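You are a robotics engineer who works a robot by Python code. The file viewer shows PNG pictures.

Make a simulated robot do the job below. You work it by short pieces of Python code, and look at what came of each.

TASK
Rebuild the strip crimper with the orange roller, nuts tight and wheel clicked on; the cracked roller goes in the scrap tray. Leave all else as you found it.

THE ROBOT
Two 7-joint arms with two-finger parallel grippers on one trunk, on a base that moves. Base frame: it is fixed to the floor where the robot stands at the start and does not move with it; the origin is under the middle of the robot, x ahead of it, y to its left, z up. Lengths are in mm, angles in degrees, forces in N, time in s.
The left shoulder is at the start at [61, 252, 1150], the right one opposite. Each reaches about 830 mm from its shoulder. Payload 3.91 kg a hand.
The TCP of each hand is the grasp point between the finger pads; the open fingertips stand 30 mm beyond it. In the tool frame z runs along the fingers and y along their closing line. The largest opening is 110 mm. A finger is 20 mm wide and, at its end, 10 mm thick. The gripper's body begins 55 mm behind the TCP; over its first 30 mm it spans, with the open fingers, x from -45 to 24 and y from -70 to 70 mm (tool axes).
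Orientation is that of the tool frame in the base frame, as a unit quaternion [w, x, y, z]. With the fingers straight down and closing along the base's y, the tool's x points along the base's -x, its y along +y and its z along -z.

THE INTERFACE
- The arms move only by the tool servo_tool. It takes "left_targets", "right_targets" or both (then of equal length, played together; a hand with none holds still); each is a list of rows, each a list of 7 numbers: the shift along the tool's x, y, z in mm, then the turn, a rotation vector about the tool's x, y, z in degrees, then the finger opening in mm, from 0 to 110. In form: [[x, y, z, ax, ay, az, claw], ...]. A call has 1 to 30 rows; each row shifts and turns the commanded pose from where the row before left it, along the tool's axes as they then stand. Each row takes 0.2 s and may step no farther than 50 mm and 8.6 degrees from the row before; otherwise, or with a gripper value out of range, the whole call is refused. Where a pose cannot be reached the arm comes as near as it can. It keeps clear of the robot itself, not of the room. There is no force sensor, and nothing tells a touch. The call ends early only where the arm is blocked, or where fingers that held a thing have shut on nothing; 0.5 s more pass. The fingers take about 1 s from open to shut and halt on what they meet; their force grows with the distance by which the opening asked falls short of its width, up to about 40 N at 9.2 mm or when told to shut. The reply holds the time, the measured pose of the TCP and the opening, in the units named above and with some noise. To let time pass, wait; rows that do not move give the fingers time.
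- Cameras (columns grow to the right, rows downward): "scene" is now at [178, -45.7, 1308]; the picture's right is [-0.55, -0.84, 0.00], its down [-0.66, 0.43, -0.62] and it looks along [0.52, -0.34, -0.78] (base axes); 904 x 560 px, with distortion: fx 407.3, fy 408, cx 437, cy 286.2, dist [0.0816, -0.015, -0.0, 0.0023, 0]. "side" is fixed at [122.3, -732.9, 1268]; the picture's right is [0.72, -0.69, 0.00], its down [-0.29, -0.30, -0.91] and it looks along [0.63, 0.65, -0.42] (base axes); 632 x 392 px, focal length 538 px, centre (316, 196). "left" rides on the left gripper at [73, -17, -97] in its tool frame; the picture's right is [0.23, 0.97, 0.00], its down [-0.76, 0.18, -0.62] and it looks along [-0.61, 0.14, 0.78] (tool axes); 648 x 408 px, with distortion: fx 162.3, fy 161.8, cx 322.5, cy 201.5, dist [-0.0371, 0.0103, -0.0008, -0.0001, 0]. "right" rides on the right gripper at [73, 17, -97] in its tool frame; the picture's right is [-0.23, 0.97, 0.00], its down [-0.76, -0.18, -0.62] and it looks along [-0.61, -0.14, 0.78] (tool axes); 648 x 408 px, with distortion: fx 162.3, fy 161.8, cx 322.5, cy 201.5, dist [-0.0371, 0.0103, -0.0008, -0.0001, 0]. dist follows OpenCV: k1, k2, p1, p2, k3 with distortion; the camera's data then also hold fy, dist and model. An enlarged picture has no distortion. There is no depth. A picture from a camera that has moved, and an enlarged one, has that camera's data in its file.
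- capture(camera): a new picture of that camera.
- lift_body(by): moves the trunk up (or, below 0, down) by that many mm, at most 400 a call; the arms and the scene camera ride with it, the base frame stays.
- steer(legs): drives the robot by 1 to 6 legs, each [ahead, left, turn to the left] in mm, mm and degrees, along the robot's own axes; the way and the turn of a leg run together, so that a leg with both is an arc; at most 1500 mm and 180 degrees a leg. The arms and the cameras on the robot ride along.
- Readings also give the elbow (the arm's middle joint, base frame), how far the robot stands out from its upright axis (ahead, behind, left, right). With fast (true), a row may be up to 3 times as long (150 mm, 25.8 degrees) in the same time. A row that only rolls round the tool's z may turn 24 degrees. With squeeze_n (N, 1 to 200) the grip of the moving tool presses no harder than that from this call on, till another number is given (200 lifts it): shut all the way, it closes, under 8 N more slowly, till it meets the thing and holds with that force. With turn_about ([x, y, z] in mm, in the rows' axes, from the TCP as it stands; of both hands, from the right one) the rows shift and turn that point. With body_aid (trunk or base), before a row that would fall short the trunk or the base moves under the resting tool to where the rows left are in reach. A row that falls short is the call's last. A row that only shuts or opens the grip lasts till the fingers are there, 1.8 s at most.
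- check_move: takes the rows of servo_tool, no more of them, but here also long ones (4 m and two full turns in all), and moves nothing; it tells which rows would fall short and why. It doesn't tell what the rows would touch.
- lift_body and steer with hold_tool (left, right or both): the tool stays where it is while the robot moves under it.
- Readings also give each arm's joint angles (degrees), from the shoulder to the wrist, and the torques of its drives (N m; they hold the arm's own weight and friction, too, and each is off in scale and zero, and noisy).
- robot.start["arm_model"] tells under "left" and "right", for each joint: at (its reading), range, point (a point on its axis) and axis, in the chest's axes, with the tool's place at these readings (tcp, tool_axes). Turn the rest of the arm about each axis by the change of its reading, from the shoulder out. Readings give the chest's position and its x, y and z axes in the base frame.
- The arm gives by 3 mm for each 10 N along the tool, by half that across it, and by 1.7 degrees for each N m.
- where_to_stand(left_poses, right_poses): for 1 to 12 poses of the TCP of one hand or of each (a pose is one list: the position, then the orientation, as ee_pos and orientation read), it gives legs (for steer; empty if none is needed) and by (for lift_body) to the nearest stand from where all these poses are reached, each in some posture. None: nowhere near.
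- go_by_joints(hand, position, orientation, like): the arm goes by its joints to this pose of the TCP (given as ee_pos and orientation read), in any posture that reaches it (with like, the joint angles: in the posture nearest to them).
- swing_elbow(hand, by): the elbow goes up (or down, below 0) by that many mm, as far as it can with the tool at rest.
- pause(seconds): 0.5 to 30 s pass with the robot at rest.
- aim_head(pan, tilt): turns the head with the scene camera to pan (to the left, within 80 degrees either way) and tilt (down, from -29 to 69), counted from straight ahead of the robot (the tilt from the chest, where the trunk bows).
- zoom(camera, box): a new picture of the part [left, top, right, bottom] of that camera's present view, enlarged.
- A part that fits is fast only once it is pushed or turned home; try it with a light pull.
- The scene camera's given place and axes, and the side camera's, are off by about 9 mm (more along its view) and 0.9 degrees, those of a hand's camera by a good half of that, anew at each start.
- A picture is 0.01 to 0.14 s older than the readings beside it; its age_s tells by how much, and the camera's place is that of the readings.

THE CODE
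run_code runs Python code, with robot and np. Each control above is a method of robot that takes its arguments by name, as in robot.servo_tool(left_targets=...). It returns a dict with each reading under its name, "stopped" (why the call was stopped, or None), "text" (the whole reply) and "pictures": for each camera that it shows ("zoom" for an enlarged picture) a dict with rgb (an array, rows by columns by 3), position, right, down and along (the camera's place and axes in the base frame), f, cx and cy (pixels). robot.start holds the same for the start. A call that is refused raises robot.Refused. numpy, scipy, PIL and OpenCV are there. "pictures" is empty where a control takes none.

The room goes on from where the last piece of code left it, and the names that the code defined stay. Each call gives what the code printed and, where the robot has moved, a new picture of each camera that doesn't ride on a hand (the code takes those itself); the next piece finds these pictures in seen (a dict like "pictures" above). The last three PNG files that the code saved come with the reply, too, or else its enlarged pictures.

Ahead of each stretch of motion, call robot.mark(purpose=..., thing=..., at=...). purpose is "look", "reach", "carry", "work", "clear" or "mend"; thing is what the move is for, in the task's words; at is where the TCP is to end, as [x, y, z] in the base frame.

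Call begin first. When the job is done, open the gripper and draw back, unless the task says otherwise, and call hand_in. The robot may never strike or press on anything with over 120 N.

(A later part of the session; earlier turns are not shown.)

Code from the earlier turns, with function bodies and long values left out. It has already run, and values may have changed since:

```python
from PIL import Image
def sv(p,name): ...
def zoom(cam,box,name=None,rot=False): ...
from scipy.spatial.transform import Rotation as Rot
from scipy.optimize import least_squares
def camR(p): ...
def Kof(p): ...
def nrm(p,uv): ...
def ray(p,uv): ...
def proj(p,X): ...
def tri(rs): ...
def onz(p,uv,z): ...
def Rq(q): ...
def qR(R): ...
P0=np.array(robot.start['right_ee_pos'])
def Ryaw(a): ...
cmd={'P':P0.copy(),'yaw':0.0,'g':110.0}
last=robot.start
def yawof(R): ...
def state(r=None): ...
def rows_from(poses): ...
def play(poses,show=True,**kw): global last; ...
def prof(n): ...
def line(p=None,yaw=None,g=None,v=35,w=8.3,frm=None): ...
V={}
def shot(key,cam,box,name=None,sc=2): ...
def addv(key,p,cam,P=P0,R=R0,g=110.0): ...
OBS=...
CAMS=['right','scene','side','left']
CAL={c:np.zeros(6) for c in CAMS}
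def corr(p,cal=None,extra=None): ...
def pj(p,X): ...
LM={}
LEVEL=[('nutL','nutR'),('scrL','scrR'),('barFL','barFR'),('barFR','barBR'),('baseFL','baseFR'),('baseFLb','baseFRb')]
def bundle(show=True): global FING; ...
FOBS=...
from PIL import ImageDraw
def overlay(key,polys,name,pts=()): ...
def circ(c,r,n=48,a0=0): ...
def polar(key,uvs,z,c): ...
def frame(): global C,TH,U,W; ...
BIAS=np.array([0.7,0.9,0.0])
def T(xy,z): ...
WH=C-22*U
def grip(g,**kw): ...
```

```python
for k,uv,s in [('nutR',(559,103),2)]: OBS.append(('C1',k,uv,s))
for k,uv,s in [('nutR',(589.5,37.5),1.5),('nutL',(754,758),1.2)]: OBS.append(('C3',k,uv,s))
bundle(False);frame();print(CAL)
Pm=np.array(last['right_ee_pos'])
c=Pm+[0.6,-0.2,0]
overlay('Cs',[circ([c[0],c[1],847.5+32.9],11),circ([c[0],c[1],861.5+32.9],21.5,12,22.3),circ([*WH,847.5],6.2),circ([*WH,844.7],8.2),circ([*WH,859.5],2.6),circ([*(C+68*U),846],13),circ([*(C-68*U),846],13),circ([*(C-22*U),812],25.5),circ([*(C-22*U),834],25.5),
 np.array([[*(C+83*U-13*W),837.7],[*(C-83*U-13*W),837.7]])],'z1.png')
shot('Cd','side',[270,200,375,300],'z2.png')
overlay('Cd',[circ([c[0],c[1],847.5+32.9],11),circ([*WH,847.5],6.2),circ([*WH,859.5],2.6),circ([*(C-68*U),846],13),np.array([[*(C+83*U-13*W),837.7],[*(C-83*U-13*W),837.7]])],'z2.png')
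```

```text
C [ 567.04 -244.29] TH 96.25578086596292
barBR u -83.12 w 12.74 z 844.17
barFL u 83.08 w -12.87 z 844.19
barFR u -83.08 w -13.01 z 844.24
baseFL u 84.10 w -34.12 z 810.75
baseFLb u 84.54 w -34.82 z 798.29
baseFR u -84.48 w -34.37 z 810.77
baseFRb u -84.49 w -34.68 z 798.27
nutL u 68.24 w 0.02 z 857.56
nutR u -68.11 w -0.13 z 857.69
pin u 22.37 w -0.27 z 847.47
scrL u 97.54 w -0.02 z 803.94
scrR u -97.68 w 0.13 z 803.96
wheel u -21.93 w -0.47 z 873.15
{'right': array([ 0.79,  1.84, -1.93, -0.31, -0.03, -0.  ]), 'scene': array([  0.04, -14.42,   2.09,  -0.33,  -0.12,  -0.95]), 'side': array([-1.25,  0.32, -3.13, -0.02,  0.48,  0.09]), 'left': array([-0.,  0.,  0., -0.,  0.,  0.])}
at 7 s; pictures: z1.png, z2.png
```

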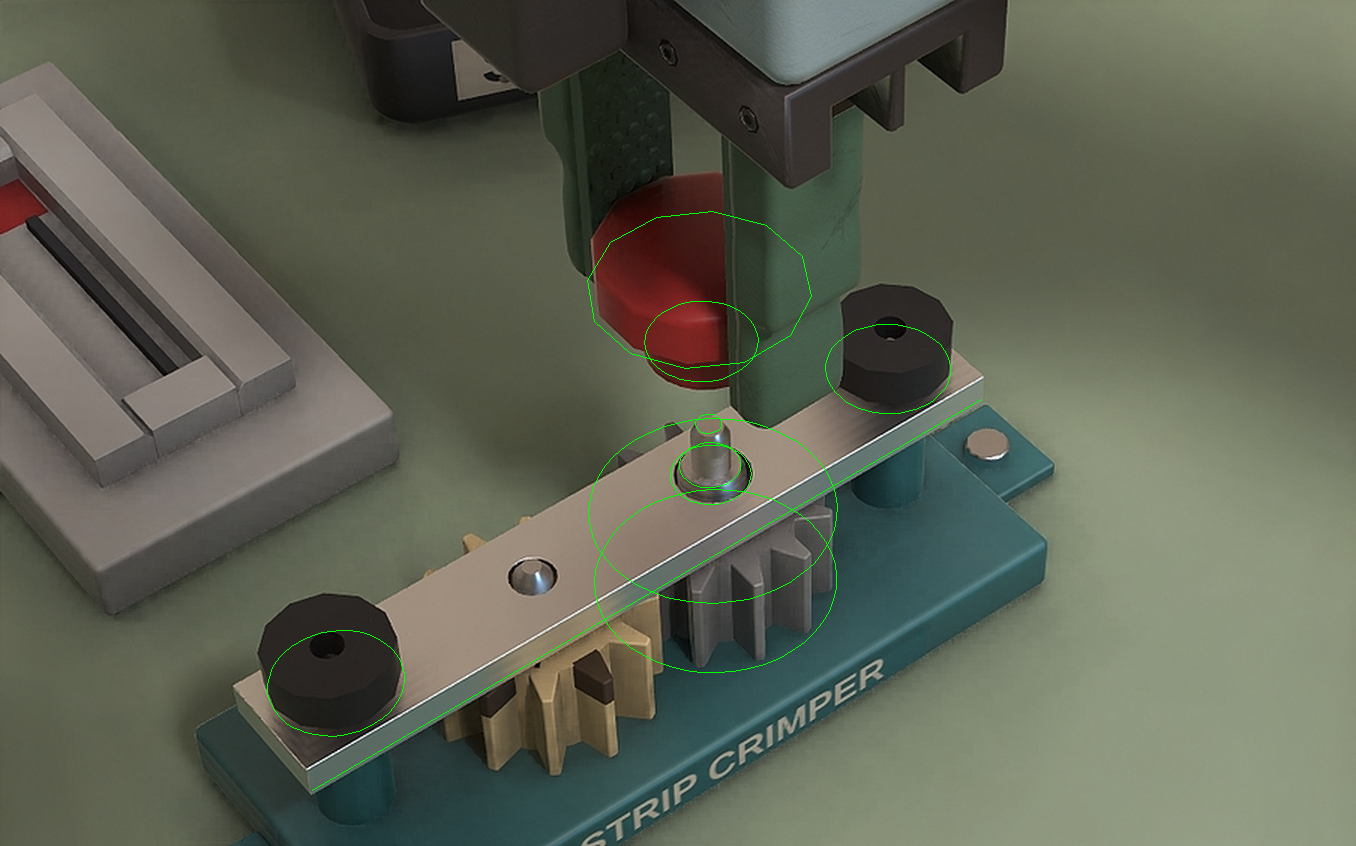

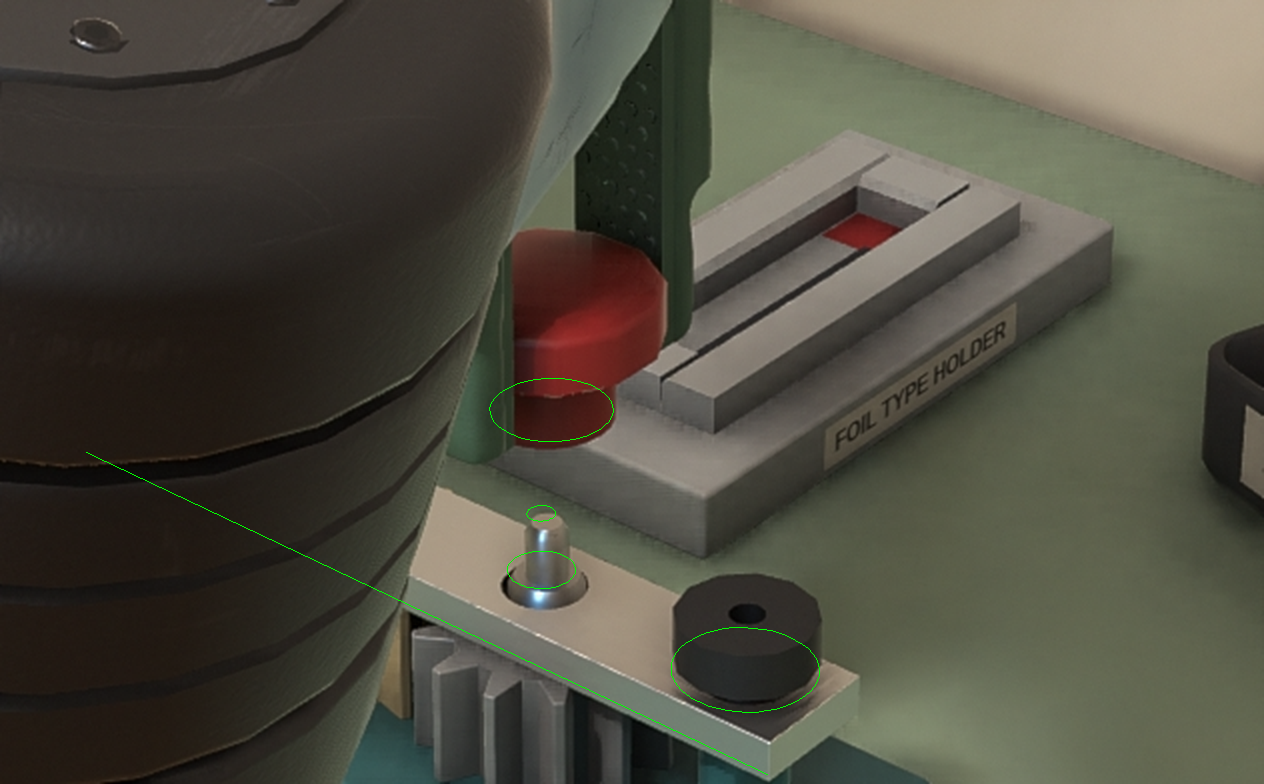

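```python
LOG=[]
_state=state
def state(r=None):
    r=r or last; LOG.append((cmd['P'].copy(),cmd['yaw'],cmd['g'],r['right_ee_pos'],r['right_orientation'],r['right_joint angles'],r['right_joint torques'])); _state(r)
def path(pts,yaw=None,g=None,v=38,w=8.2,rad=30,v0=8,v1=4,acc=11,yawspan=(0,1),gat=0.0,frm=None):
    a,y0,g0=frm if frm else (cmd['P'],cmd['yaw'],cmd['g'])
    yaw=y0 if yaw is None else yaw; g=g0 if g is None else g
    P=[np.array(a,float)]+[np.array(p,float) for p in pts]; D=[P[0]]
    for i in range(1,len(P)-1):
        l0=np.linalg.norm(P[i]-P[i-1]);l1=np.linalg.norm(P[i+1]-P[i])
        A=P[i]+(P[i-1]-P[i])/l0*min(rad,l0*.5);B=P[i]+(P[i+1]-P[i])/l1*min(rad,l1*.5)
        D+=[(1-t)**2*A+2*t*(1-t)*P[i]+t*t*B for t in np.linspace(0,1,20)]
    D.append(P[-1]);D=np.array(D);S=np.r_[0,np.cumsum(np.linalg.norm(np.diff(D,axis=0),axis=1))];L=S[-1]
    k=1.0
    while True:
        n=1
        while True:
            i=np.arange(n);st=np.minimum(np.minimum(v0+acc*i,v1+acc*(n-1-i)),v*k)
            if st.sum()>=L: break
            n+=1
        s=np.cumsum(st)/st.sum()
        f=np.clip((s-yawspan[0])/(yawspan[1]-yawspan[0]),0,1);ys=y0+(yaw-y0)*f
        if np.abs(np.diff(np.r_[y0,ys])).max()<=w: break
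        k*=.95
    return [(np.array([np.interp(x*L,S,D[:,j]) for j in range(3)]),y,(g if x>=gat else g0)) for x,y in zip(s,ys)]
ZT=798.3
WSPOT=np.array([592.,-410.])
robot.mark(purpose='carry',thing='wheel',at=[*WSPOT,838])
r=play(path([T(WSPOT,918),T(WSPOT,839.5)],rad=40))
shot('D1','right',[250,110,390,230],'z1.png')
shot('Dd','side',[330,270,460,380],'z2.png')
```

```text
t 9.3 P [ 591.9 -410.2  838.7] err [ 0.6  0.7 -0.8] yaw 97.22 (cmd 97.30) tilt [ 0.09 -0.08] g 39.8 stop None
   q [91.4, 46.6, -69.3, 66.6, 73.9, -86.1, -79.8] tau [17.99, 4.15, 7.44, 1.47, -0.09, 0.0, -0.02] chest [42.9, -0.9, 1159.3]
at 9 s; pictures: scene, side, z1.png, z2.png
```

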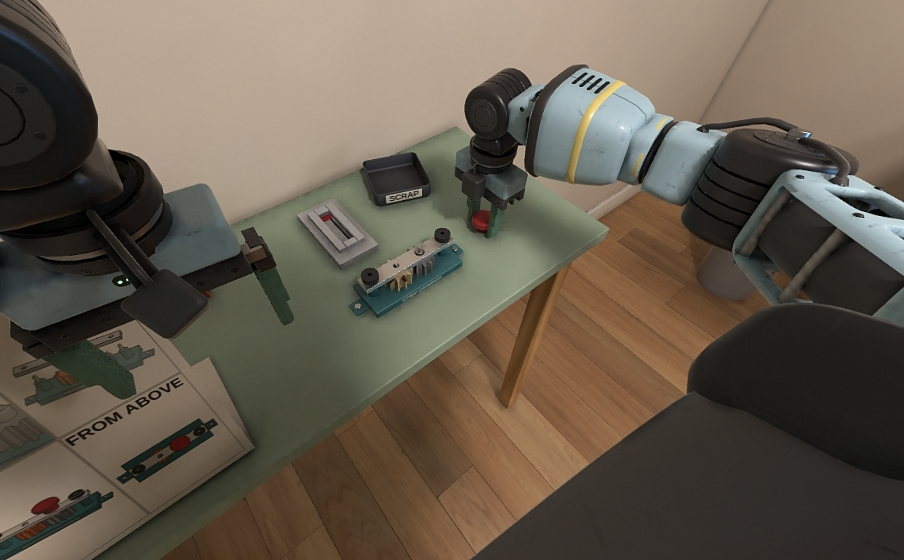

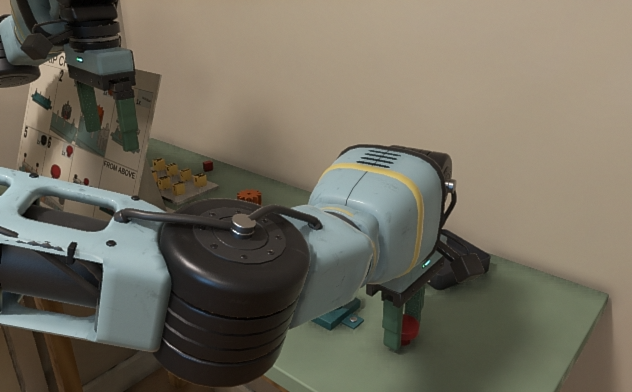

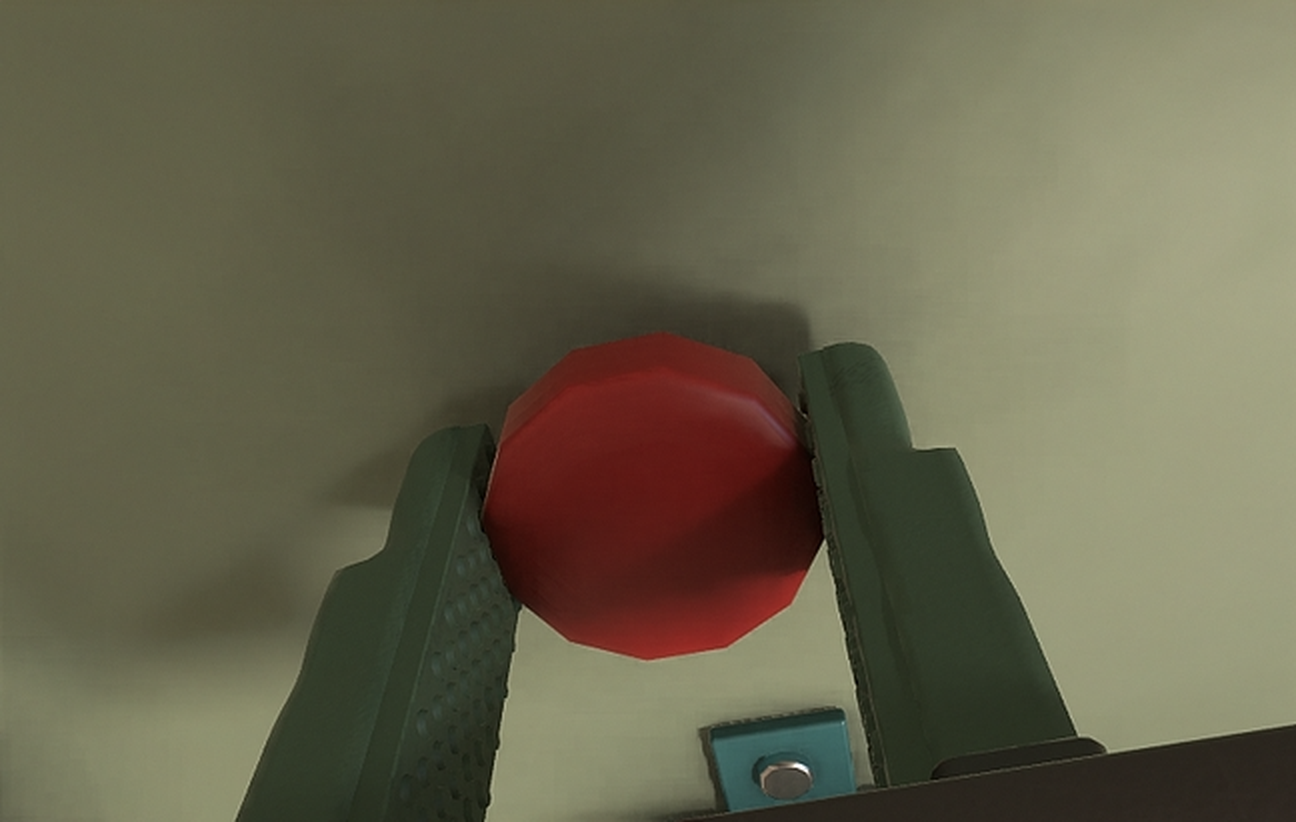

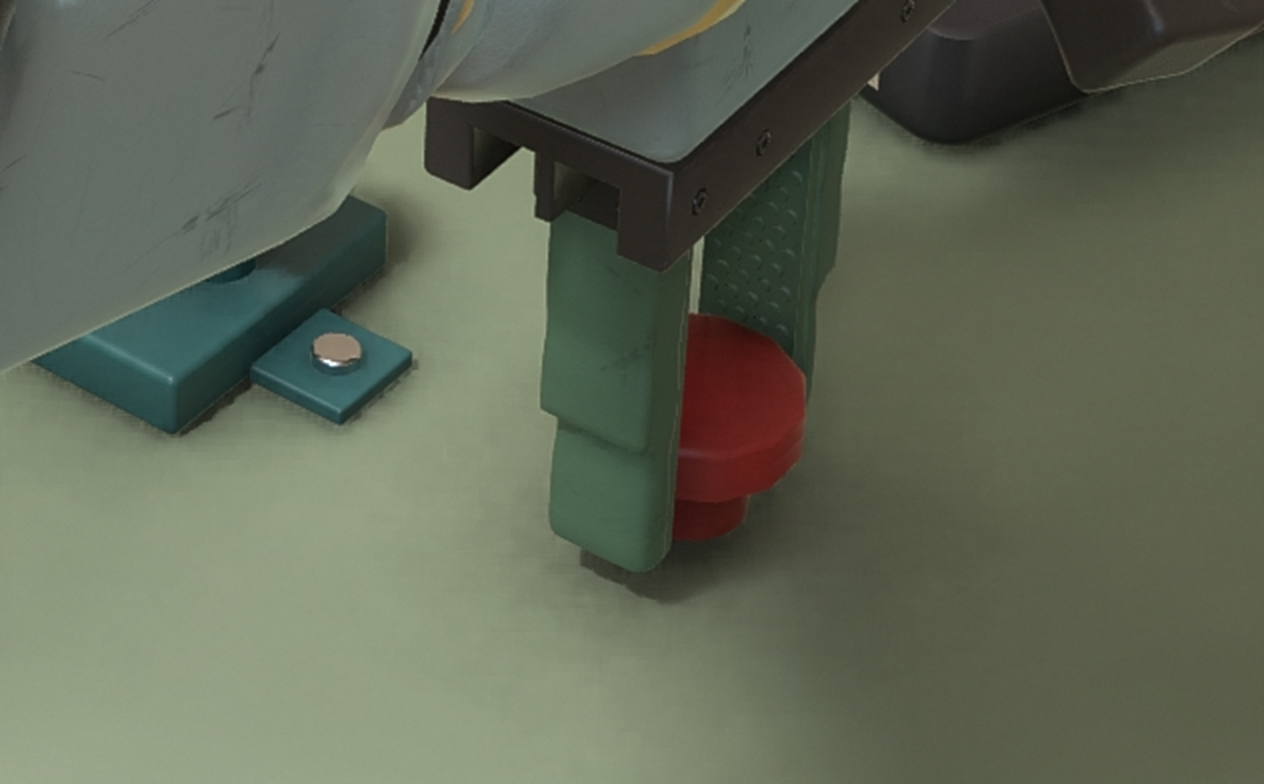

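```python
r=play(line(cmd['P']+[0,0,-1.5]))
WPOSE=np.array(last['right_ee_pos'])
robot.mark(purpose='clear',thing='wheel',at=[*WSPOT,880])
r=grip(54)
shot('D2','right',[250,110,390,230],'z1.png')
NR=C-68.15*U; NL=C+68.15*U
def check(poses): print(robot.check_move(right_targets=rows_from(poses))['text'])
for y0,y1 in((-129.5,170.5),(-99.5,200.5)):
    check([(T(WSPOT,900),97,40),(T(NR,900),-20,40),(T(NR,900),y0,40),(T(NR,877),y0,40)]+[(T(NR,877),y,40) for y in np.linspace(y0,y1,11)[1:]])
```

```text
t 9.6 P [ 591.8 -410.6  837.5] err [ 0.5  0.3 -0.5] yaw 97.22 (cmd 97.30) tilt [ 0.09 -0.08] g 39.8 stop None
   q [91.3, 46.6, -69.3, 66.5, 73.8, -86.0, -79.8] tau [18.15, 3.87, 7.5, 1.61, -0.13, 0.05, -0.02] chest [42.9, -0.9, 1159.3]
t 10.2 P [ 591.8 -410.6  837.5] err [ 0.5  0.3 -0.5] yaw 97.22 (cmd 97.30) tilt [ 0.09 -0.08] g 53.9 stop None
   q [91.3, 46.6, -69.3, 66.5, 73.8, -85.9, -79.8] tau [18.07, 4.05, 7.42, 1.77, -0.06, -0.06, -0.03] chest [42.9, -0.9, 1159.3]
every row is in reach
every row is in reach
at 10 s; pictures: scene, side, z1.png
```

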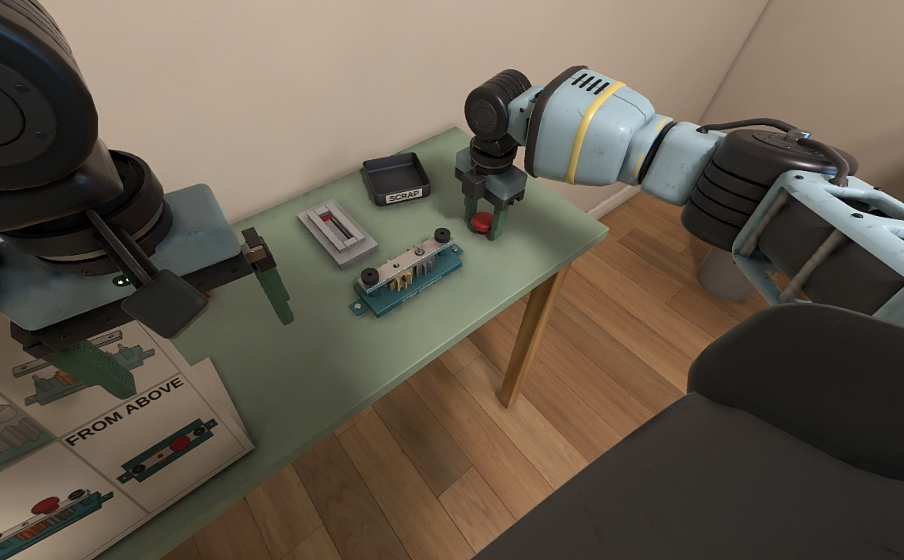

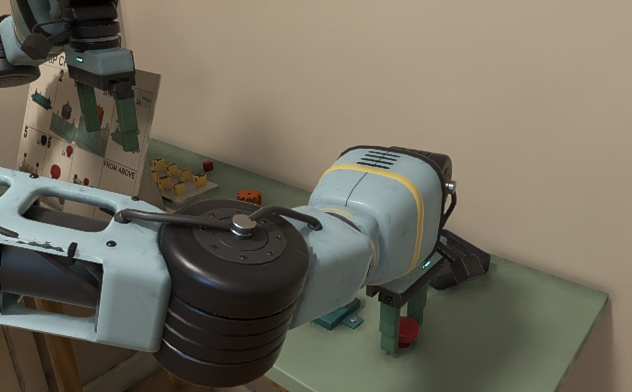

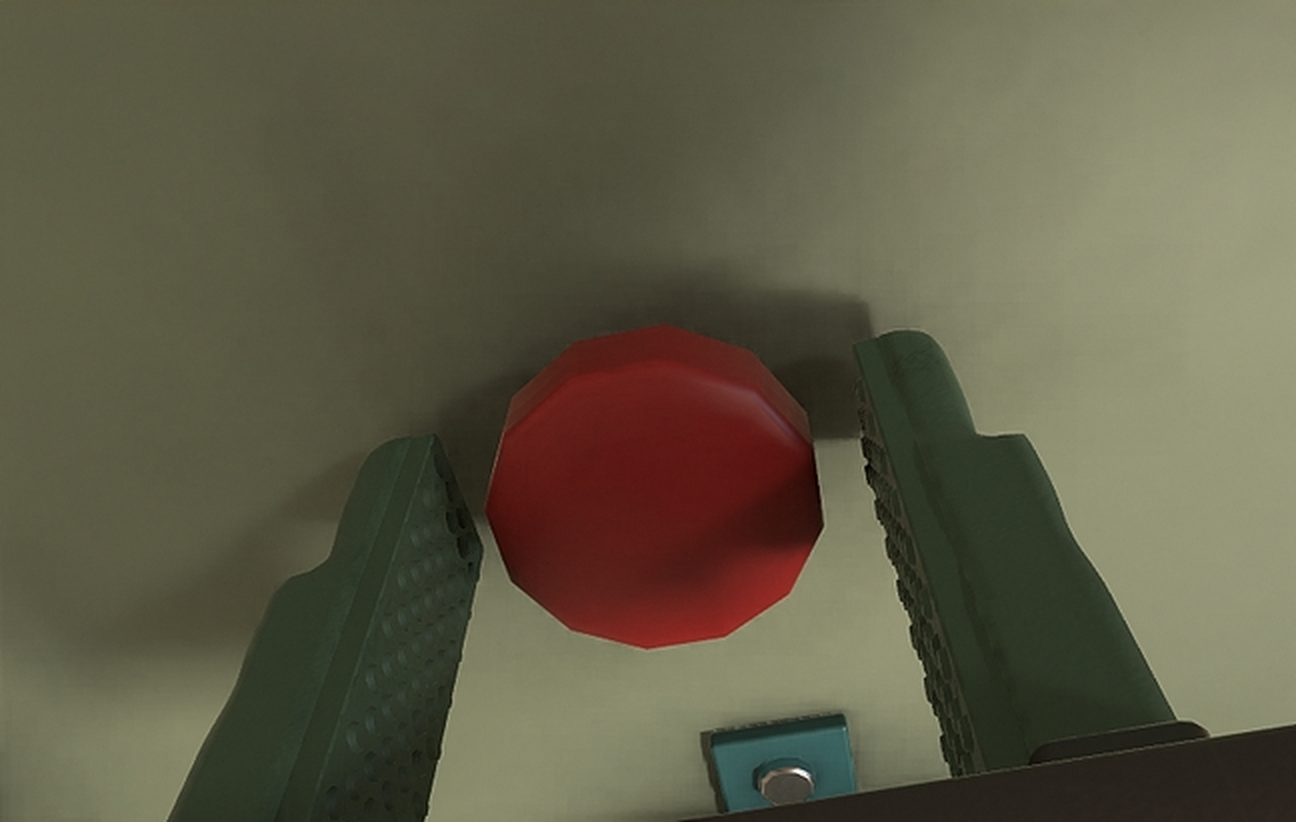

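```python
ZT=797.0
robot.mark(purpose='reach',thing='right nut',at=[*NR,876])
ps_=path([T(WSPOT,899),T(NR,899)],yaw=-99.5,g=40,rad=30,v0=8,v1=5,yawspan=(0.2,1),gat=0.25)
print(len(ps_))
up=line(T(WSPOT,868),v=18)
ps_=up+path([T(WSPOT,899),T(NR,899)],yaw=-99.5,g=40,rad=30,v0=8,v1=4,w=8.5,frm=up[-1])
print(len(ps_))
r=play(ps_)
shot('E1','right',[240,40,400,220],'z1.png')
shot('E2','right',[265,110,375,200],'z2.png')
```

```text
31
27
t 16.0 P [ 575.3 -311.5  898.2] err [ 1.54  1.43 -0.8 ] yaw -99.66 (cmd -99.50) tilt [0. 0.] g 39.7 stop None
   q [86.8, 40.6, -54.2, 82.3, 66.0, -102.1, 132.0] tau [17.91, 4.19, 7.72, 2.94, 0.06, -0.07, 0.02] chest [43.1, -0.8, 1158.8]
at 16 s; pictures: scene, side, z1.png, z2.png
```

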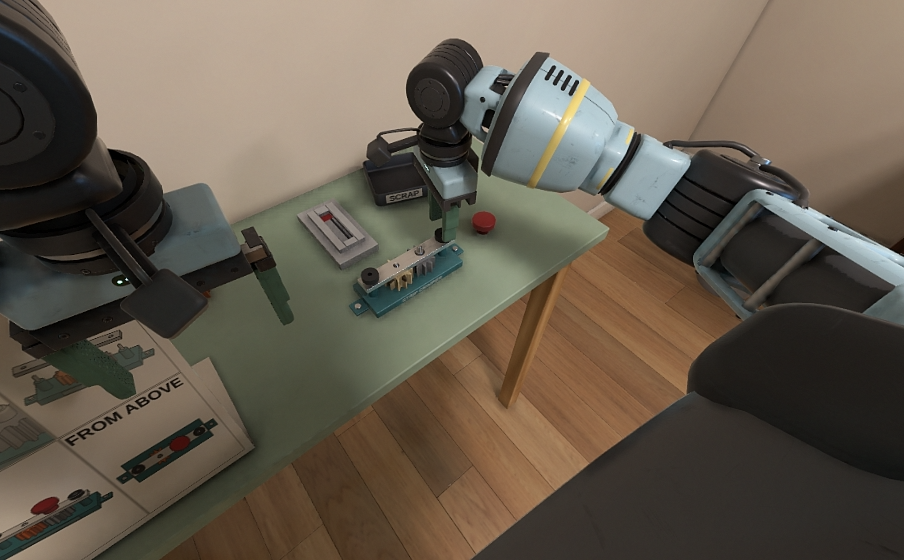

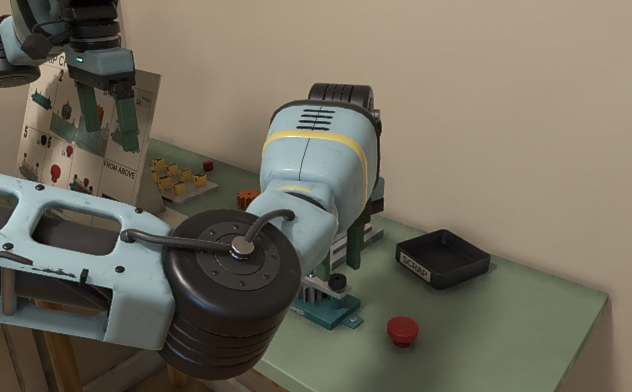

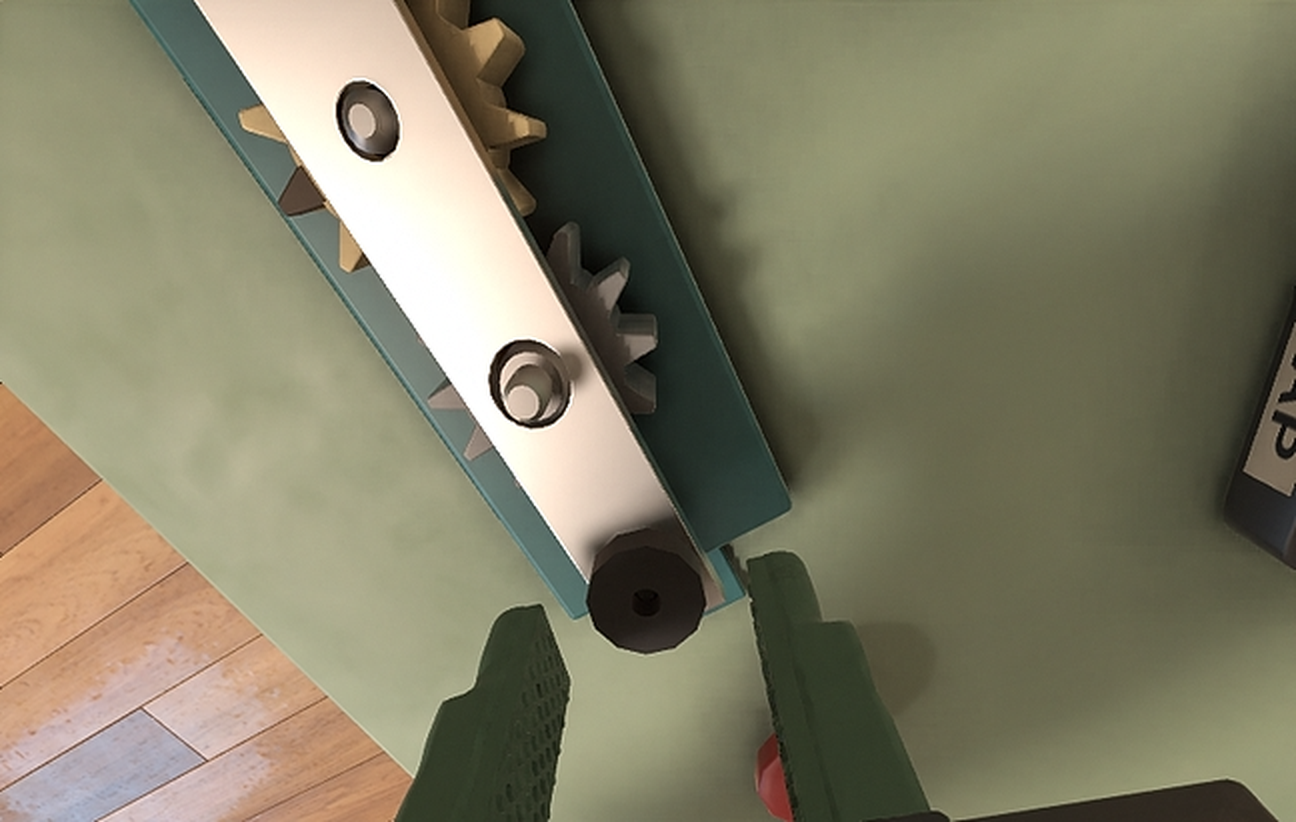

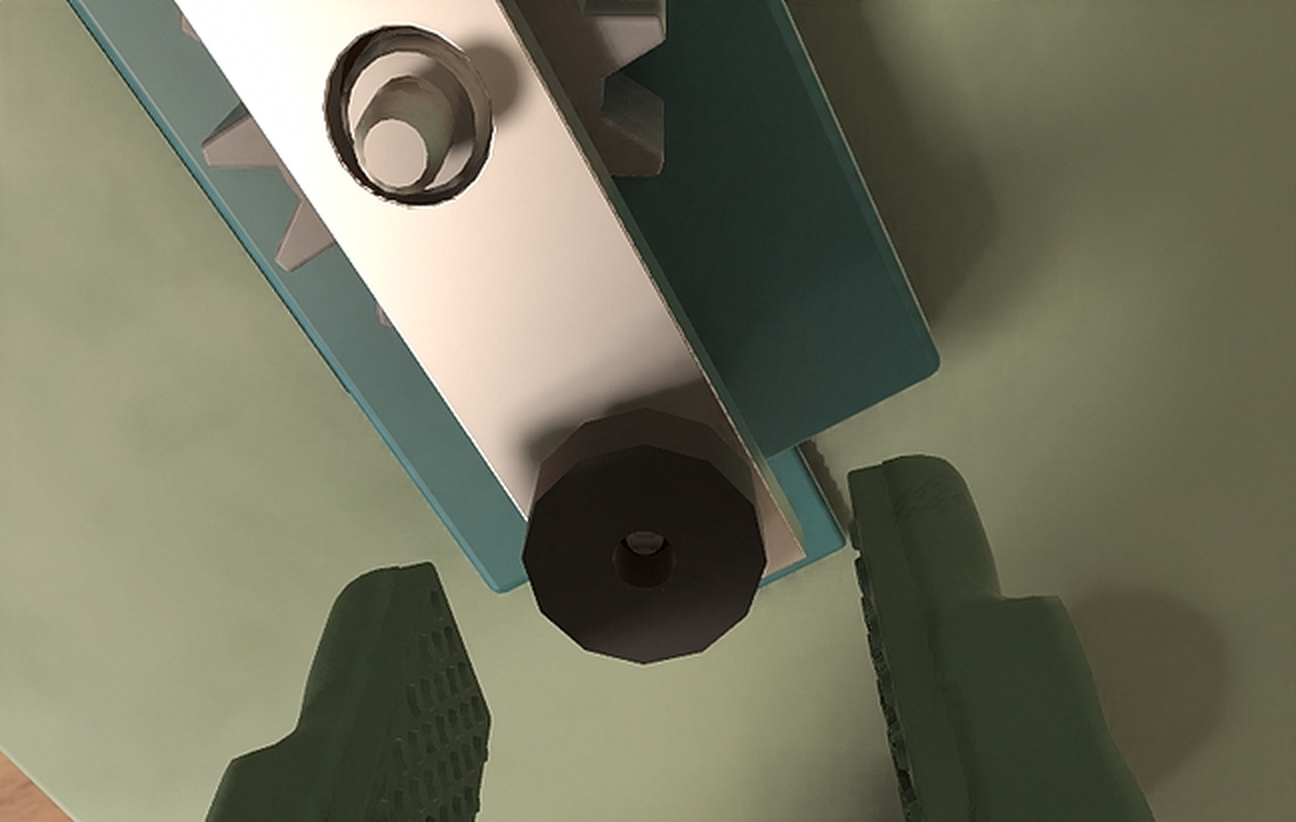

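```python
OBS+=[('E2','nutR',(644,559.5),1.5),('E2','shaft',(395,152.5),1.5),('E2','barBR',(805,556),2.5),('E1','pin',(361.5,120),1.2),('E1','shaft',(522.5,403.5),1.2),('Cs','shaft',(709,428),1.5),('Cd','shaft',(545,521),2),('D1','scrR',(786,780.5),2),('D2','scrR',(786,786.5),2)]
FOBS+=[('E2',1,-1,(434,563),4),('E2',-1,-1,(491,721),4),('E2',1,1,(847,473),4)]
print(pj(corr(V['E2']),LM['nutR']),pj(corr(V['E1']),LM['pin']))
bundle();frame()
```

```text
[658.11 556.21] [376.36 130.5 ]
  big C1 nutR [7.63 4.63]
  bigF A1 1 -1 [-10.64  -0.11]
  bigF A1 -1 -1 [-7.06  0.76]
  bigF E2 1 -1 [ 6.27 -5.12]
  bigF E2 -1 -1 [ 8.02 -7.81]
cost 59.40478018205984 n 128 finger [-0.43  0.4   0.03]
right [ 1.06  0.59 -0.67 -0.69 -0.06  0.16] +- [0.4  0.49 0.59 0.14 0.13 0.09]
scene [  3.   -15.53   3.38  -0.43  -0.42  -0.73] +- [2.31 1.76 1.28 0.16 0.21 0.1 ]
side [-1.81  0.82  3.17 -0.    0.49  0.27] +- [3.93 3.99 2.74 0.29 0.28 0.22]
left [ 0. -0.  0.  0. -0.  0.] +- [3.85 3.85 5.5  0.39 0.39 0.38]
barBR [ 587.83 -324.81  845.09] +- [0.24 0.23 0.66]
barFL [ 545.32 -163.18  844.98] +- [0.44 0.4  0.68]
barFR [ 562.51 -327.37  845.06] +- [0.26 0.24 0.65]
baseFL [ 524.26 -164.22  811.63] +- [0.52 0.54 0.79]
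baseFLb [ 523.59 -163.79  799.2 ] +- [0.6  0.55 0.87]
baseFR [ 541.7  -330.79  811.64] +- [0.4  0.35 0.79]
baseFRb [ 541.42 -330.8   799.18] +- [0.53 0.42 0.87]
nutL [ 559.6  -176.59  858.24] +- [0.27 0.3  0.61]
nutR [ 573.6  -311.44  858.43] +- [0.15 0.15 0.59]
pin [ 564.12 -221.71  848.15] +- [0.23 0.21 0.62]
scrL [ 556.67 -147.18  804.85] +- [0.42 0.36 0.67]
scrR [ 577.06 -340.08  804.93] +- [0.22 0.23 0.64]
shaft [ 569.3  -265.83  858.47] +- [0.19 0.19 0.64]
wheel [ 568.46 -265.87  873.79] +- [0.78 0.55 0.99]
C [ 566.73 -243.82] TH 95.9891629417289
barBR u -82.74 w 12.53 z 845.09
barFL u 82.44 w -12.88 z 844.98
barFR u -82.65 w -12.92 z 845.06
baseFL u 83.60 w -33.94 z 811.63
baseFLb u 84.10 w -34.56 z 799.20
baseFR u -83.88 w -33.97 z 811.64
baseFRb u -83.87 w -34.24 z 799.18
nutL u 67.61 w -0.08 z 858.24
nutR u -67.97 w -0.23 z 858.43
pin u 22.26 w -0.29 z 848.15
scrL u 97.17 w 0.08 z 804.85
scrR u -96.81 w 0.23 z 804.93
wheel u -22.11 w -0.58 z 873.79
shaft u -22.16 w 0.26 z 858.47
at 16 s; pictures: none, as the robot has not moved
```

```python
NR=C-68*U; NL=C+68*U
print(NR,NL)
BIAS=np.array([0.9,1.2,-1.0])
r=play(line(T(NR,877),g=36,v=12))
HB=[275,125,365,205]
shot('F1','right',HB,'z1.png')
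shot('Fs','scene',[390,190,490,270],'z2.png',sc=1.3)
```

```text
[ 573.83 -311.45] [ 559.63 -176.19]
t 16.8 P [ 574.6 -310.4  878. ] err [1.67 2.25 0.  ] yaw -99.49 (cmd -99.50) tilt [-0.09 -0.07] g 35.6 stop None
   q [85.0, 40.2, -54.6, 81.5, 64.8, -100.0, 131.3] tau [17.92, 3.55, 7.43, 2.9, -0.08, -0.01, 0.0] chest [43.0, -0.9, 1158.8]
at 17 s; pictures: scene, side, z1.png, z2.png
```

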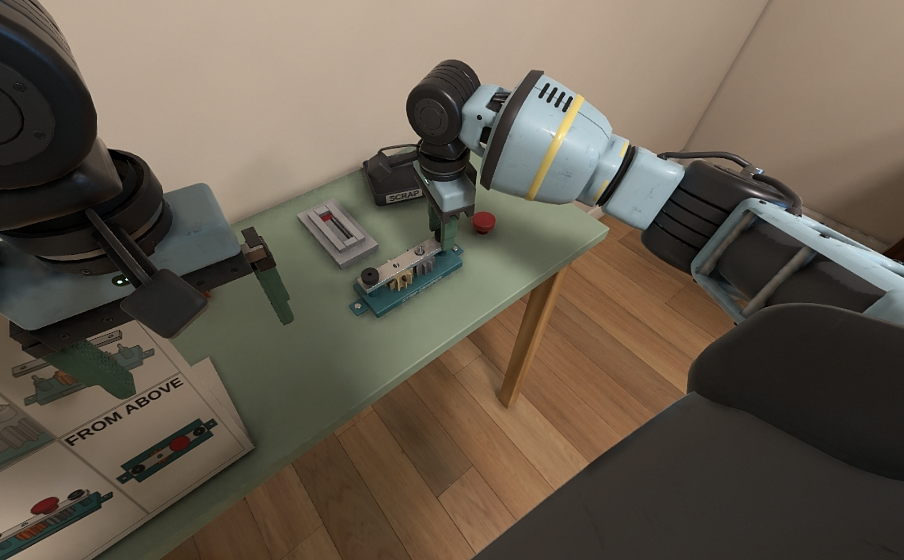

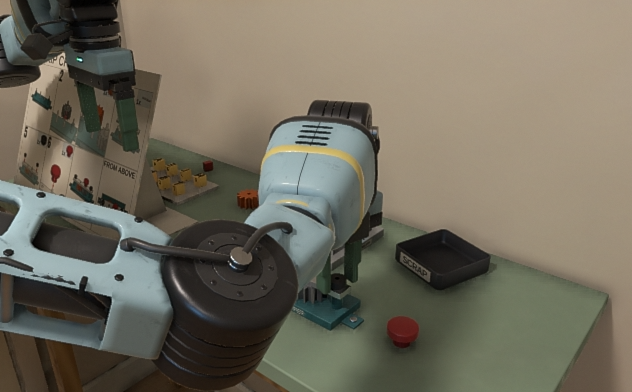

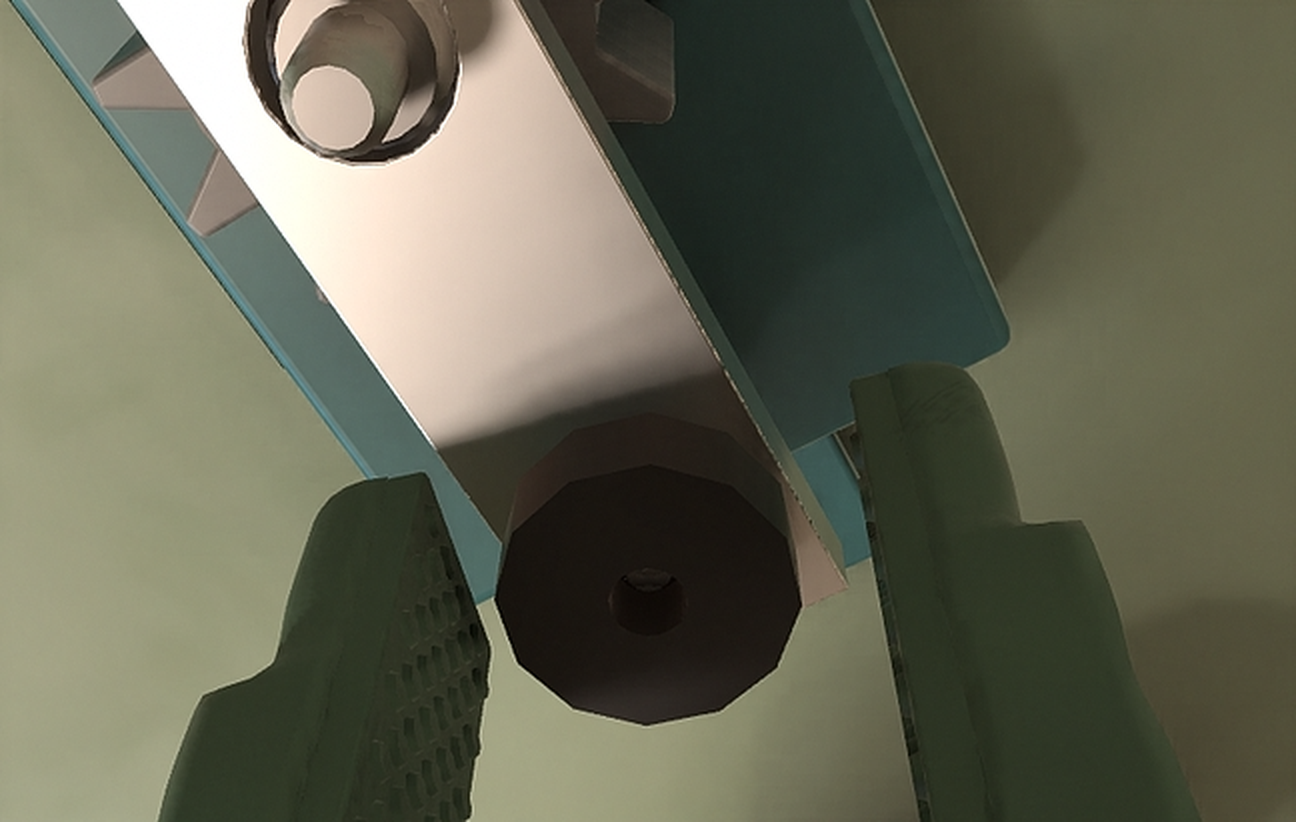

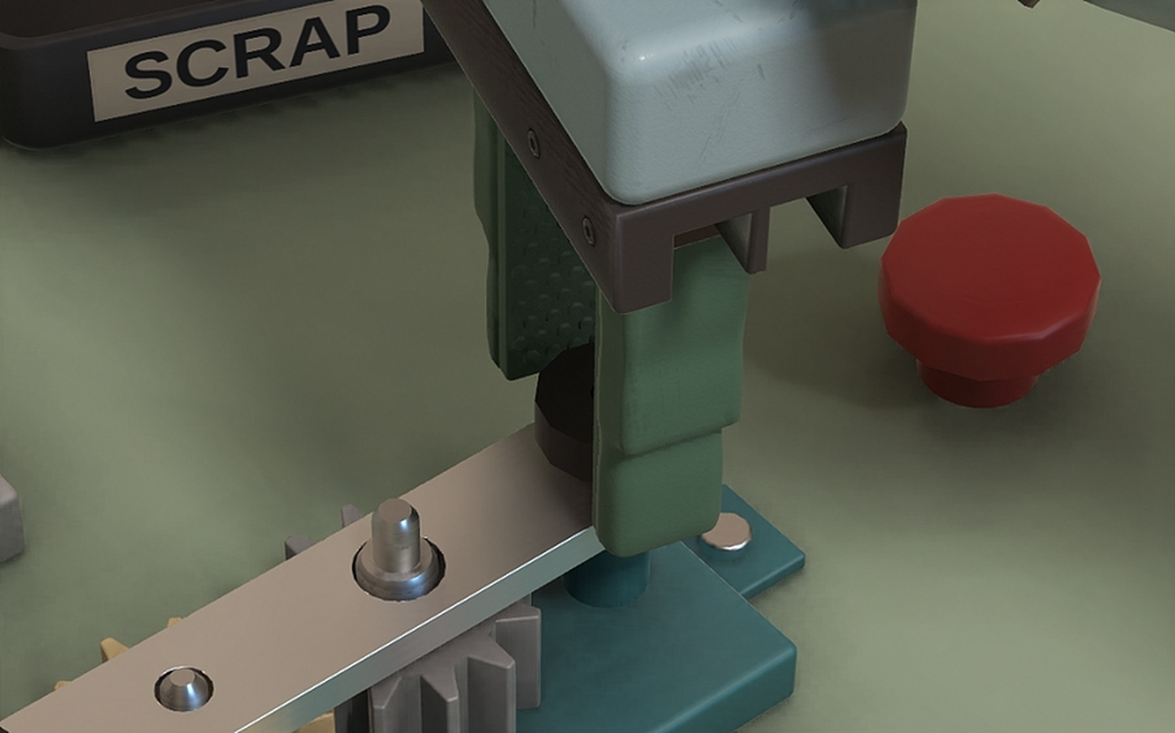

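```python
p=corr(V['F1'])
print(onz(p,(649,602),858.3),onz(p,(333,107),858.4), V['F1']['P'])
def intool(key,uv,zt):
    p=corr(V[key]);o,d=ray(p,uv);o=p['R'].T@(o-p['P']);d=p['R'].T@d
    return o+d*(zt-o[2])/d[2]
for uv in [(425,473),(490,648),(849,382)]: print(intool('F1',uv,30))
for k in ['A1','B1','C1','C3','D1','D2','E1','F1']:
    p=V[k];print(k,p['R'].T@(p['position']-p['P']),np.round(p['R'].T@p['along'],4).tolist())
```

```text
[ 573.76 -311.43  858.3 ] [ 569.69 -265.9   858.4 ] [ 574.6 -310.4  878. ]
[  9.76 -18.03  30.  ]
[ -9.1  -18.01  30.  ]
[ 9.67 19.11 30.  ]
A1 [ 71.37  17.44 -94.99] [-0.6073, -0.1401, 0.782]
B1 [ 72.56  17.41 -96.18] [-0.6055, -0.1428, 0.7829]
C1 [ 74.39  16.13 -97.11] [-0.6072, -0.1388, 0.7824]
C3 [ 72.55  18.72 -95.52] [-0.605, -0.1407, 0.7837]
D1 [ 72.99  16.86 -97.91] [-0.6081, -0.1389, 0.7817]
D2 [ 72.21  15.85 -96.61] [-0.6074, -0.1388, 0.7822]
E1 [ 72.97  16.9  -98.3 ] [-0.6075, -0.1417, 0.7816]
F1 [ 72.72  17.29 -96.73] [-0.6079, -0.1388, 0.7817]
at 17 s; pictures: none, as the robot has not moved
```

```python
cm={'f2':(P0,0),'A1':([505,-272,958],55),'B1':([569.3,-265.8,925],96.1),'C1':([568.56,-266.63,887],97.3),'C2':([568.56,-266.63,887],97.3),'C3':([569.06,-266.63,919],97.3),'D1':([591.3,-410.9,839.5],97.3),'D2':([591.3,-410.9,838],97.3),'E1':(LOG[-2][0],-99.5),'F1':(LOG[-1][0],-99.5)}
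Rs=[Rot.from_matrix(V[k]['R'].T@camR(V[k])) for k in cm]
RC=Rot.concatenate(Rs).mean().as_matrix(); print(np.round(RC,4).tolist())
TC=np.mean([ (camR(V[k])@RC.T).T@(V[k]['position']-V[k]['P']) for k in cm],axis=0);print(TC)
def tcp_of(p):
    R=camR(p)@RC.T; return p['position']-R@TC,R
for k,(c,y) in cm.items():
    P,R=tcp_of(V[k]);print(k,'cam-cmd',P-c,'read-cmd',V[k]['P']-c,'rot',Rot.from_matrix(R@Ryaw(y).T).as_rotvec(degrees=True),Rot.from_matrix(V[k]['R']@Ryaw(y).T).as_rotvec(degrees=True))
```

```text
[[-0.2256, -0.7619, -0.6071], [0.9742, -0.1768, -0.1402], [-0.0005, -0.623, 0.7822]]
[ 72.86  17.01 -96.7 ]
f2 cam-cmd [ 0.45  0.05 -0.09] read-cmd [0. 0. 0.] rot [-0.1  -0.06 -0.05] [0. 0. 0.]
A1 cam-cmd [ 1.31  2.5  -0.49] read-cmd [0.8 1.  1.2] rot [ 0.09  0.28 -0.19] [ 0.1   0.31 -0.23]
B1 cam-cmd [ 0.61  0.99 -1.1 ] read-cmd [ 0.7  0.9 -0.5] rot [-0.01 -0.08 -0.24] [ 0.08  0.09 -0.19]
C1 cam-cmd [ 0.64 -0.28 -1.21] read-cmd [-0.26  1.13 -1.6 ] rot [-0.09 -0.02 -0.04] [-0.08 -0.09 -0.08]
C2 cam-cmd [ 0.55 -0.29 -1.11] read-cmd [-0.26  1.13 -1.5 ] rot [-0.09 -0.03 -0.04] [-0.08 -0.09 -0.08]
C3 cam-cmd [ 0.2   0.57 -1.96] read-cmd [ 1.84  0.73 -0.6 ] rot [-0.22 -0.15 -0.07] [-0.08 -0.09 -0.08]
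D1 cam-cmd [0.61 0.7  0.48] read-cmd [ 0.6  0.7 -0.8] rot [-0.03 -0.12  0.09] [-0.08 -0.09 -0.08]
D2 cam-cmd [ 1.4   1.12 -0.58] read-cmd [ 0.5  0.3 -0.5] rot [-0.07  0.01 -0.07] [-0.08 -0.09 -0.08]
E1 cam-cmd [1.25 1.54 0.87] read-cmd [ 1.54  1.43 -0.8 ] rot [-0.07 -0.02 -0.34] [ 0.    0.   -0.16]
F1 cam-cmd [2.08 1.94 0.09] read-cmd [1.67 2.25 0.  ] rot [-0.16 -0.02 -0.02] [-0.07  0.09  0.01]
at 17 s; pictures: none, as the robot has not moved
```

```python
for k,(c,y) in cm.items(): V[k]['cmd']=np.array(c,float);V[k]['cyaw']=y
for a,b in {'f3':'f2','f1':'f2','s0':'f2','d0':'f2','A2':'A1','As':'A1','B2':'B1','Bs':'B1','Cs':'C3','Cd':'C3','Dd':'D1','E2':'E1','Fs':'F1'}.items(): V[a]['cmd']=V[b]['cmd'];V[a]['cyaw']=V[b]['cyaw']
_shot=shot
def shot(key,cam,box,name=None,sc=2):
    p=_shot(key,cam,box,name,sc);p['cmd']=cmd['P'].copy();p['cyaw']=cmd['yaw'];return p
def pid(v): return tuple(V[v]['P'])+(V[v]['g'],)
def handcam(p,P,R,c):
    Rc=R@RC; q=dict(p);q['position']=P+R@TC+Rc@c[:3];q['right'],q['down'],q['along']=(Rc@Rot.from_rotvec(c[3:],degrees=True).as_matrix()).T;return q
POSE={}
_corr=corr
def corr(p,cal=None,extra=None):
    if p['cam']!='right': return _corr(p,cal,extra)
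    P,R=POSE.get(tuple(p['P'])+(p['g'],),((p['P']+tcp_of(p)[0])/2,Ryaw(p['cyaw'])))
    q=handcam(p,P,R,CAL['right']);q['P']=P;q['R']=R;return q
OBS+=[('F1','nutR',(649,602),1.5),('F1','shaft',(333,107),1.5),('F1','barBR',(849,589),2.5),('Fs','shaft',(395,510),1.5),('Fs','pin',(183,677),1.5)]
FOBS+=[('F1',1,-1,(425,473),4),('F1',-1,-1,(490,648),4),('F1',1,1,(849,382),4),('Fs',1,1,(510,380),2.5)]
CU={'nutL':68,'nutR':-68,'pin':22,'shaft':-22,'scrL':None,'scrR':None}
def bundle(show=True):
    names=sorted({o[1] for o in OBS})
    for n in names:
        if n not in LM: LM[n]=tri([ray(corr(V[o[0]]),o[2]) for o in OBS if o[1]==n])[0]
    rep={}
    for v in V:
        if V[v]['cam']=='right' and pid(v) in {pid(o[0]) for o in OBS+FOBS}: rep.setdefault(pid(v),v)
    poses=list(rep)
    def unpack(x):
        cal={c:x[6*i:6*i+6] for i,c in enumerate(CAMS)}; fg=x[24:27];b=x[27:30]
        L={n:x[30+3*i:33+3*i] for i,n in enumerate(names)}; o=30+3*len(names)
        E={k:x[o+6*i:o+6*i+6] for i,k in enumerate(poses)}
        PR={k:(V[rep[k]]['cmd']+e[:3],Rot.from_rotvec(e[3:],degrees=True).as_matrix()@Ryaw(V[rep[k]]['cyaw'])) for k,e in E.items()}
        return cal,fg,b,L,E,PR
    def res(x,det=False):
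        cal,fg,b,L,E,PR=unpack(x);out=[];cache={}
        def cam(v):
            if v not in cache: cache[v]=handcam(V[v],*PR[pid(v)],cal['right']) if V[v]['cam']=='right' else _corr(V[v],cal)
            return cache[v]
        for v,n,uv,s in OBS:
            e=pj(cam(v),L[n])-uv; out+=list(e/s)
            if det and np.linalg.norm(e/s)>2.2: print('  big',v,n,e)
        for v,sx,sy,uv,s in FOBS:
            P,R=PR[pid(v)];X=P+R@[sx*(10+fg[0]),sy*(V[v]['g']/2+fg[1]),30+fg[2]]
            e=pj(cam(v),X)-uv; out+=list(e/s)
            if det and np.linalg.norm(e/s)>2: print('  bigF',v,sx,sy,e)
        for c in CAMS:
            k=1 if c in('scene','side') else .55
            out+=list(cal[c]/(k*np.array([7,7,10,.7,.7,.7])))
        out+=list(fg/[1,.7,.5])
        for k,e in E.items():
            p=V[rep[k]];P,R=PR[k];Pc,Rc=tcp_of(p)
            out+=list((e[:3]-b)/.7)+list((P-p['P'])/.65)+list((P-Pc)/.65)+list(e[3:]/.15)
            out+=list(Rot.from_matrix(R@p['R'].T).as_rotvec(degrees=True)/.09)+list(Rot.from_matrix(R@Rc.T).as_rotvec(degrees=True)/.08)
        for a,b_ in LEVEL:
            if a in L and b_ in L: out.append((L[a][2]-L[b_][2])/.2)
        return np.array(out)
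    x0=np.r_[np.concatenate([CAL[c] for c in CAMS]),np.zeros(6),np.concatenate([LM[n] for n in names]),np.zeros(6*len(poses))]
    s=least_squares(res,x0,method='lm')
    cal,fg,b,L,E,PR=unpack(s.x);CAL.update(cal);LM.update(L);POSE.update(PR)
    sd=np.sqrt(np.diag(np.linalg.inv(s.jac.T@s.jac)))
    if show:
        res(s.x,True);print('cost',s.cost,'n',len(s.fun)-len(s.x),'finger',fg,'bias',b)
        for i,c in enumerate(CAMS[:3]): print(c,CAL[c],'+-',sd[6*i:6*i+6])
        for i,n in enumerate(names):
            if n in CU: print(n,LM[n],'+-',sd[30+3*i:33+3*i])
        for k,e in E.items(): print(rep[k],e)
bundle();frame()
```

```text
cost 61.438633335544395 n 251 finger [-0.35  0.82  0.06] bias [ 0.88  0.98 -0.42]
right [ 0.86  1.29 -1.48 -0.59  0.06  0.16] +- [0.42 0.48 0.59 0.14 0.15 0.09]
scene [  0.12 -14.74   2.53  -0.33  -0.15  -0.78] +- [2.32 1.79 1.39 0.16 0.21 0.11]
side [-0.46  0.4   0.75  0.03  0.39  0.27] +- [3.89 3.96 2.76 0.29 0.28 0.21]
nutL [ 559.39 -176.29  858.98] +- [0.32 0.36 0.61]
nutR [ 573.68 -311.49  859.01] +- [0.19 0.2  0.59]
pin [ 564.   -221.81  848.84] +- [0.27 0.27 0.62]
scrL [ 556.21 -147.13  805.67] +- [0.47 0.42 0.66]
scrR [ 576.93 -340.47  805.67] +- [0.25 0.27 0.65]
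shaft [ 569.41 -265.95  859.09] +- [0.22 0.23 0.62]
A1 [ 0.93  2.1   0.05  0.08  0.26 -0.13]
f2 [ 0.41  0.42 -0.25 -0.05 -0.03 -0.02]
B1 [ 0.71  0.51 -0.45  0.03  0.   -0.22]
C1 [-0.12  0.58 -1.17 -0.07 -0.04 -0.06]
C3 [ 0.81  0.66 -1.02 -0.14 -0.1  -0.07]
D1 [ 0.98  0.78 -0.26 -0.04 -0.09  0.  ]
D2 [ 0.99  0.87 -0.42 -0.06 -0.03 -0.07]
E1 [ 1.38  1.08 -0.25 -0.04 -0.01 -0.22]
F1 [ 1.85  1.8  -0.05 -0.1   0.02  0.  ]
C [ 566.55 -243.84] TH 96.08400963866922
barBR u -83.02 w 12.68 z 845.66
barFL u 82.72 w -12.83 z 845.63
barFR u -82.94 w -12.90 z 845.65
baseFL u 83.81 w -34.04 z 812.39
baseFLb u 84.27 w -34.66 z 799.94
baseFR u -84.16 w -34.16 z 812.39
baseFRb u -84.15 w -34.44 z 799.92
nutL u 67.93 w 0.04 z 858.98
nutR u -68.02 w -0.08 z 859.01
pin u 22.18 w -0.20 z 848.84
scrL u 97.27 w -0.04 z 805.67
scrR u -97.18 w 0.08 z 805.67
wheel u -22.05 w -0.40 z 874.36
shaft u -22.29 w 0.50 z 859.09
at 17 s; pictures: none, as the robot has not moved
```

```python
ZT=798.7
NR=LM['nutR'][:2].copy();NL=LM['nutL'][:2].copy()
BIAS=np.array([1.6,1.5,-0.2])
r=play([(T(NR,877.6),cmd['yaw'],36),(T(NR,877.6),cmd['yaw'],0)])
shot('G1','right',HB,'z1.png')
robot.mark(purpose='work',thing='right nut',at=[*NR,879])
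try:
    r=play(line(cmd['P']+[0,0,1.0],cmd['yaw']+150,w=22))
except robot.Refused as e:
    print('refused',e)
    r=play(line(cmd['P']+[0,0,1.0],cmd['yaw']+150,w=8.5))
shot('G2','right',HB,'z2.png')
shot('Gs','scene',[390,190,490,270],'z3.png',sc=1.3)
```

```text
t 17.5 P [ 573.5 -310.   876.9] err [ 1.42  2.99 -0.9 ] yaw -99.49 (cmd -99.50) tilt [0. 0.] g 23.9 stop None
   q [84.7, 40.4, -54.6, 82.0, 64.8, -99.8, 131.5] tau [18.19, 3.69, 7.25, 2.41, 0.09, -0.37, -0.05] chest [43.1, -0.9, 1158.8]
t 20.3 P [ 573.  -311.4  878. ] err [ 0.92  1.59 -0.8 ] yaw 50.41 (cmd 50.50) tilt [-0.16 -0.2 ] g 23.9 stop None
   q [92.7, 43.9, -68.1, 82.2, 73.0, -93.3, -15.7] tau [19.83, 3.2, 9.41, 2.86, 0.21, -0.29, 0.09] chest [43.5, 0.4, 1157.2]
at 20 s; pictures: scene, side, z1.png, z2.png, z3.png
```

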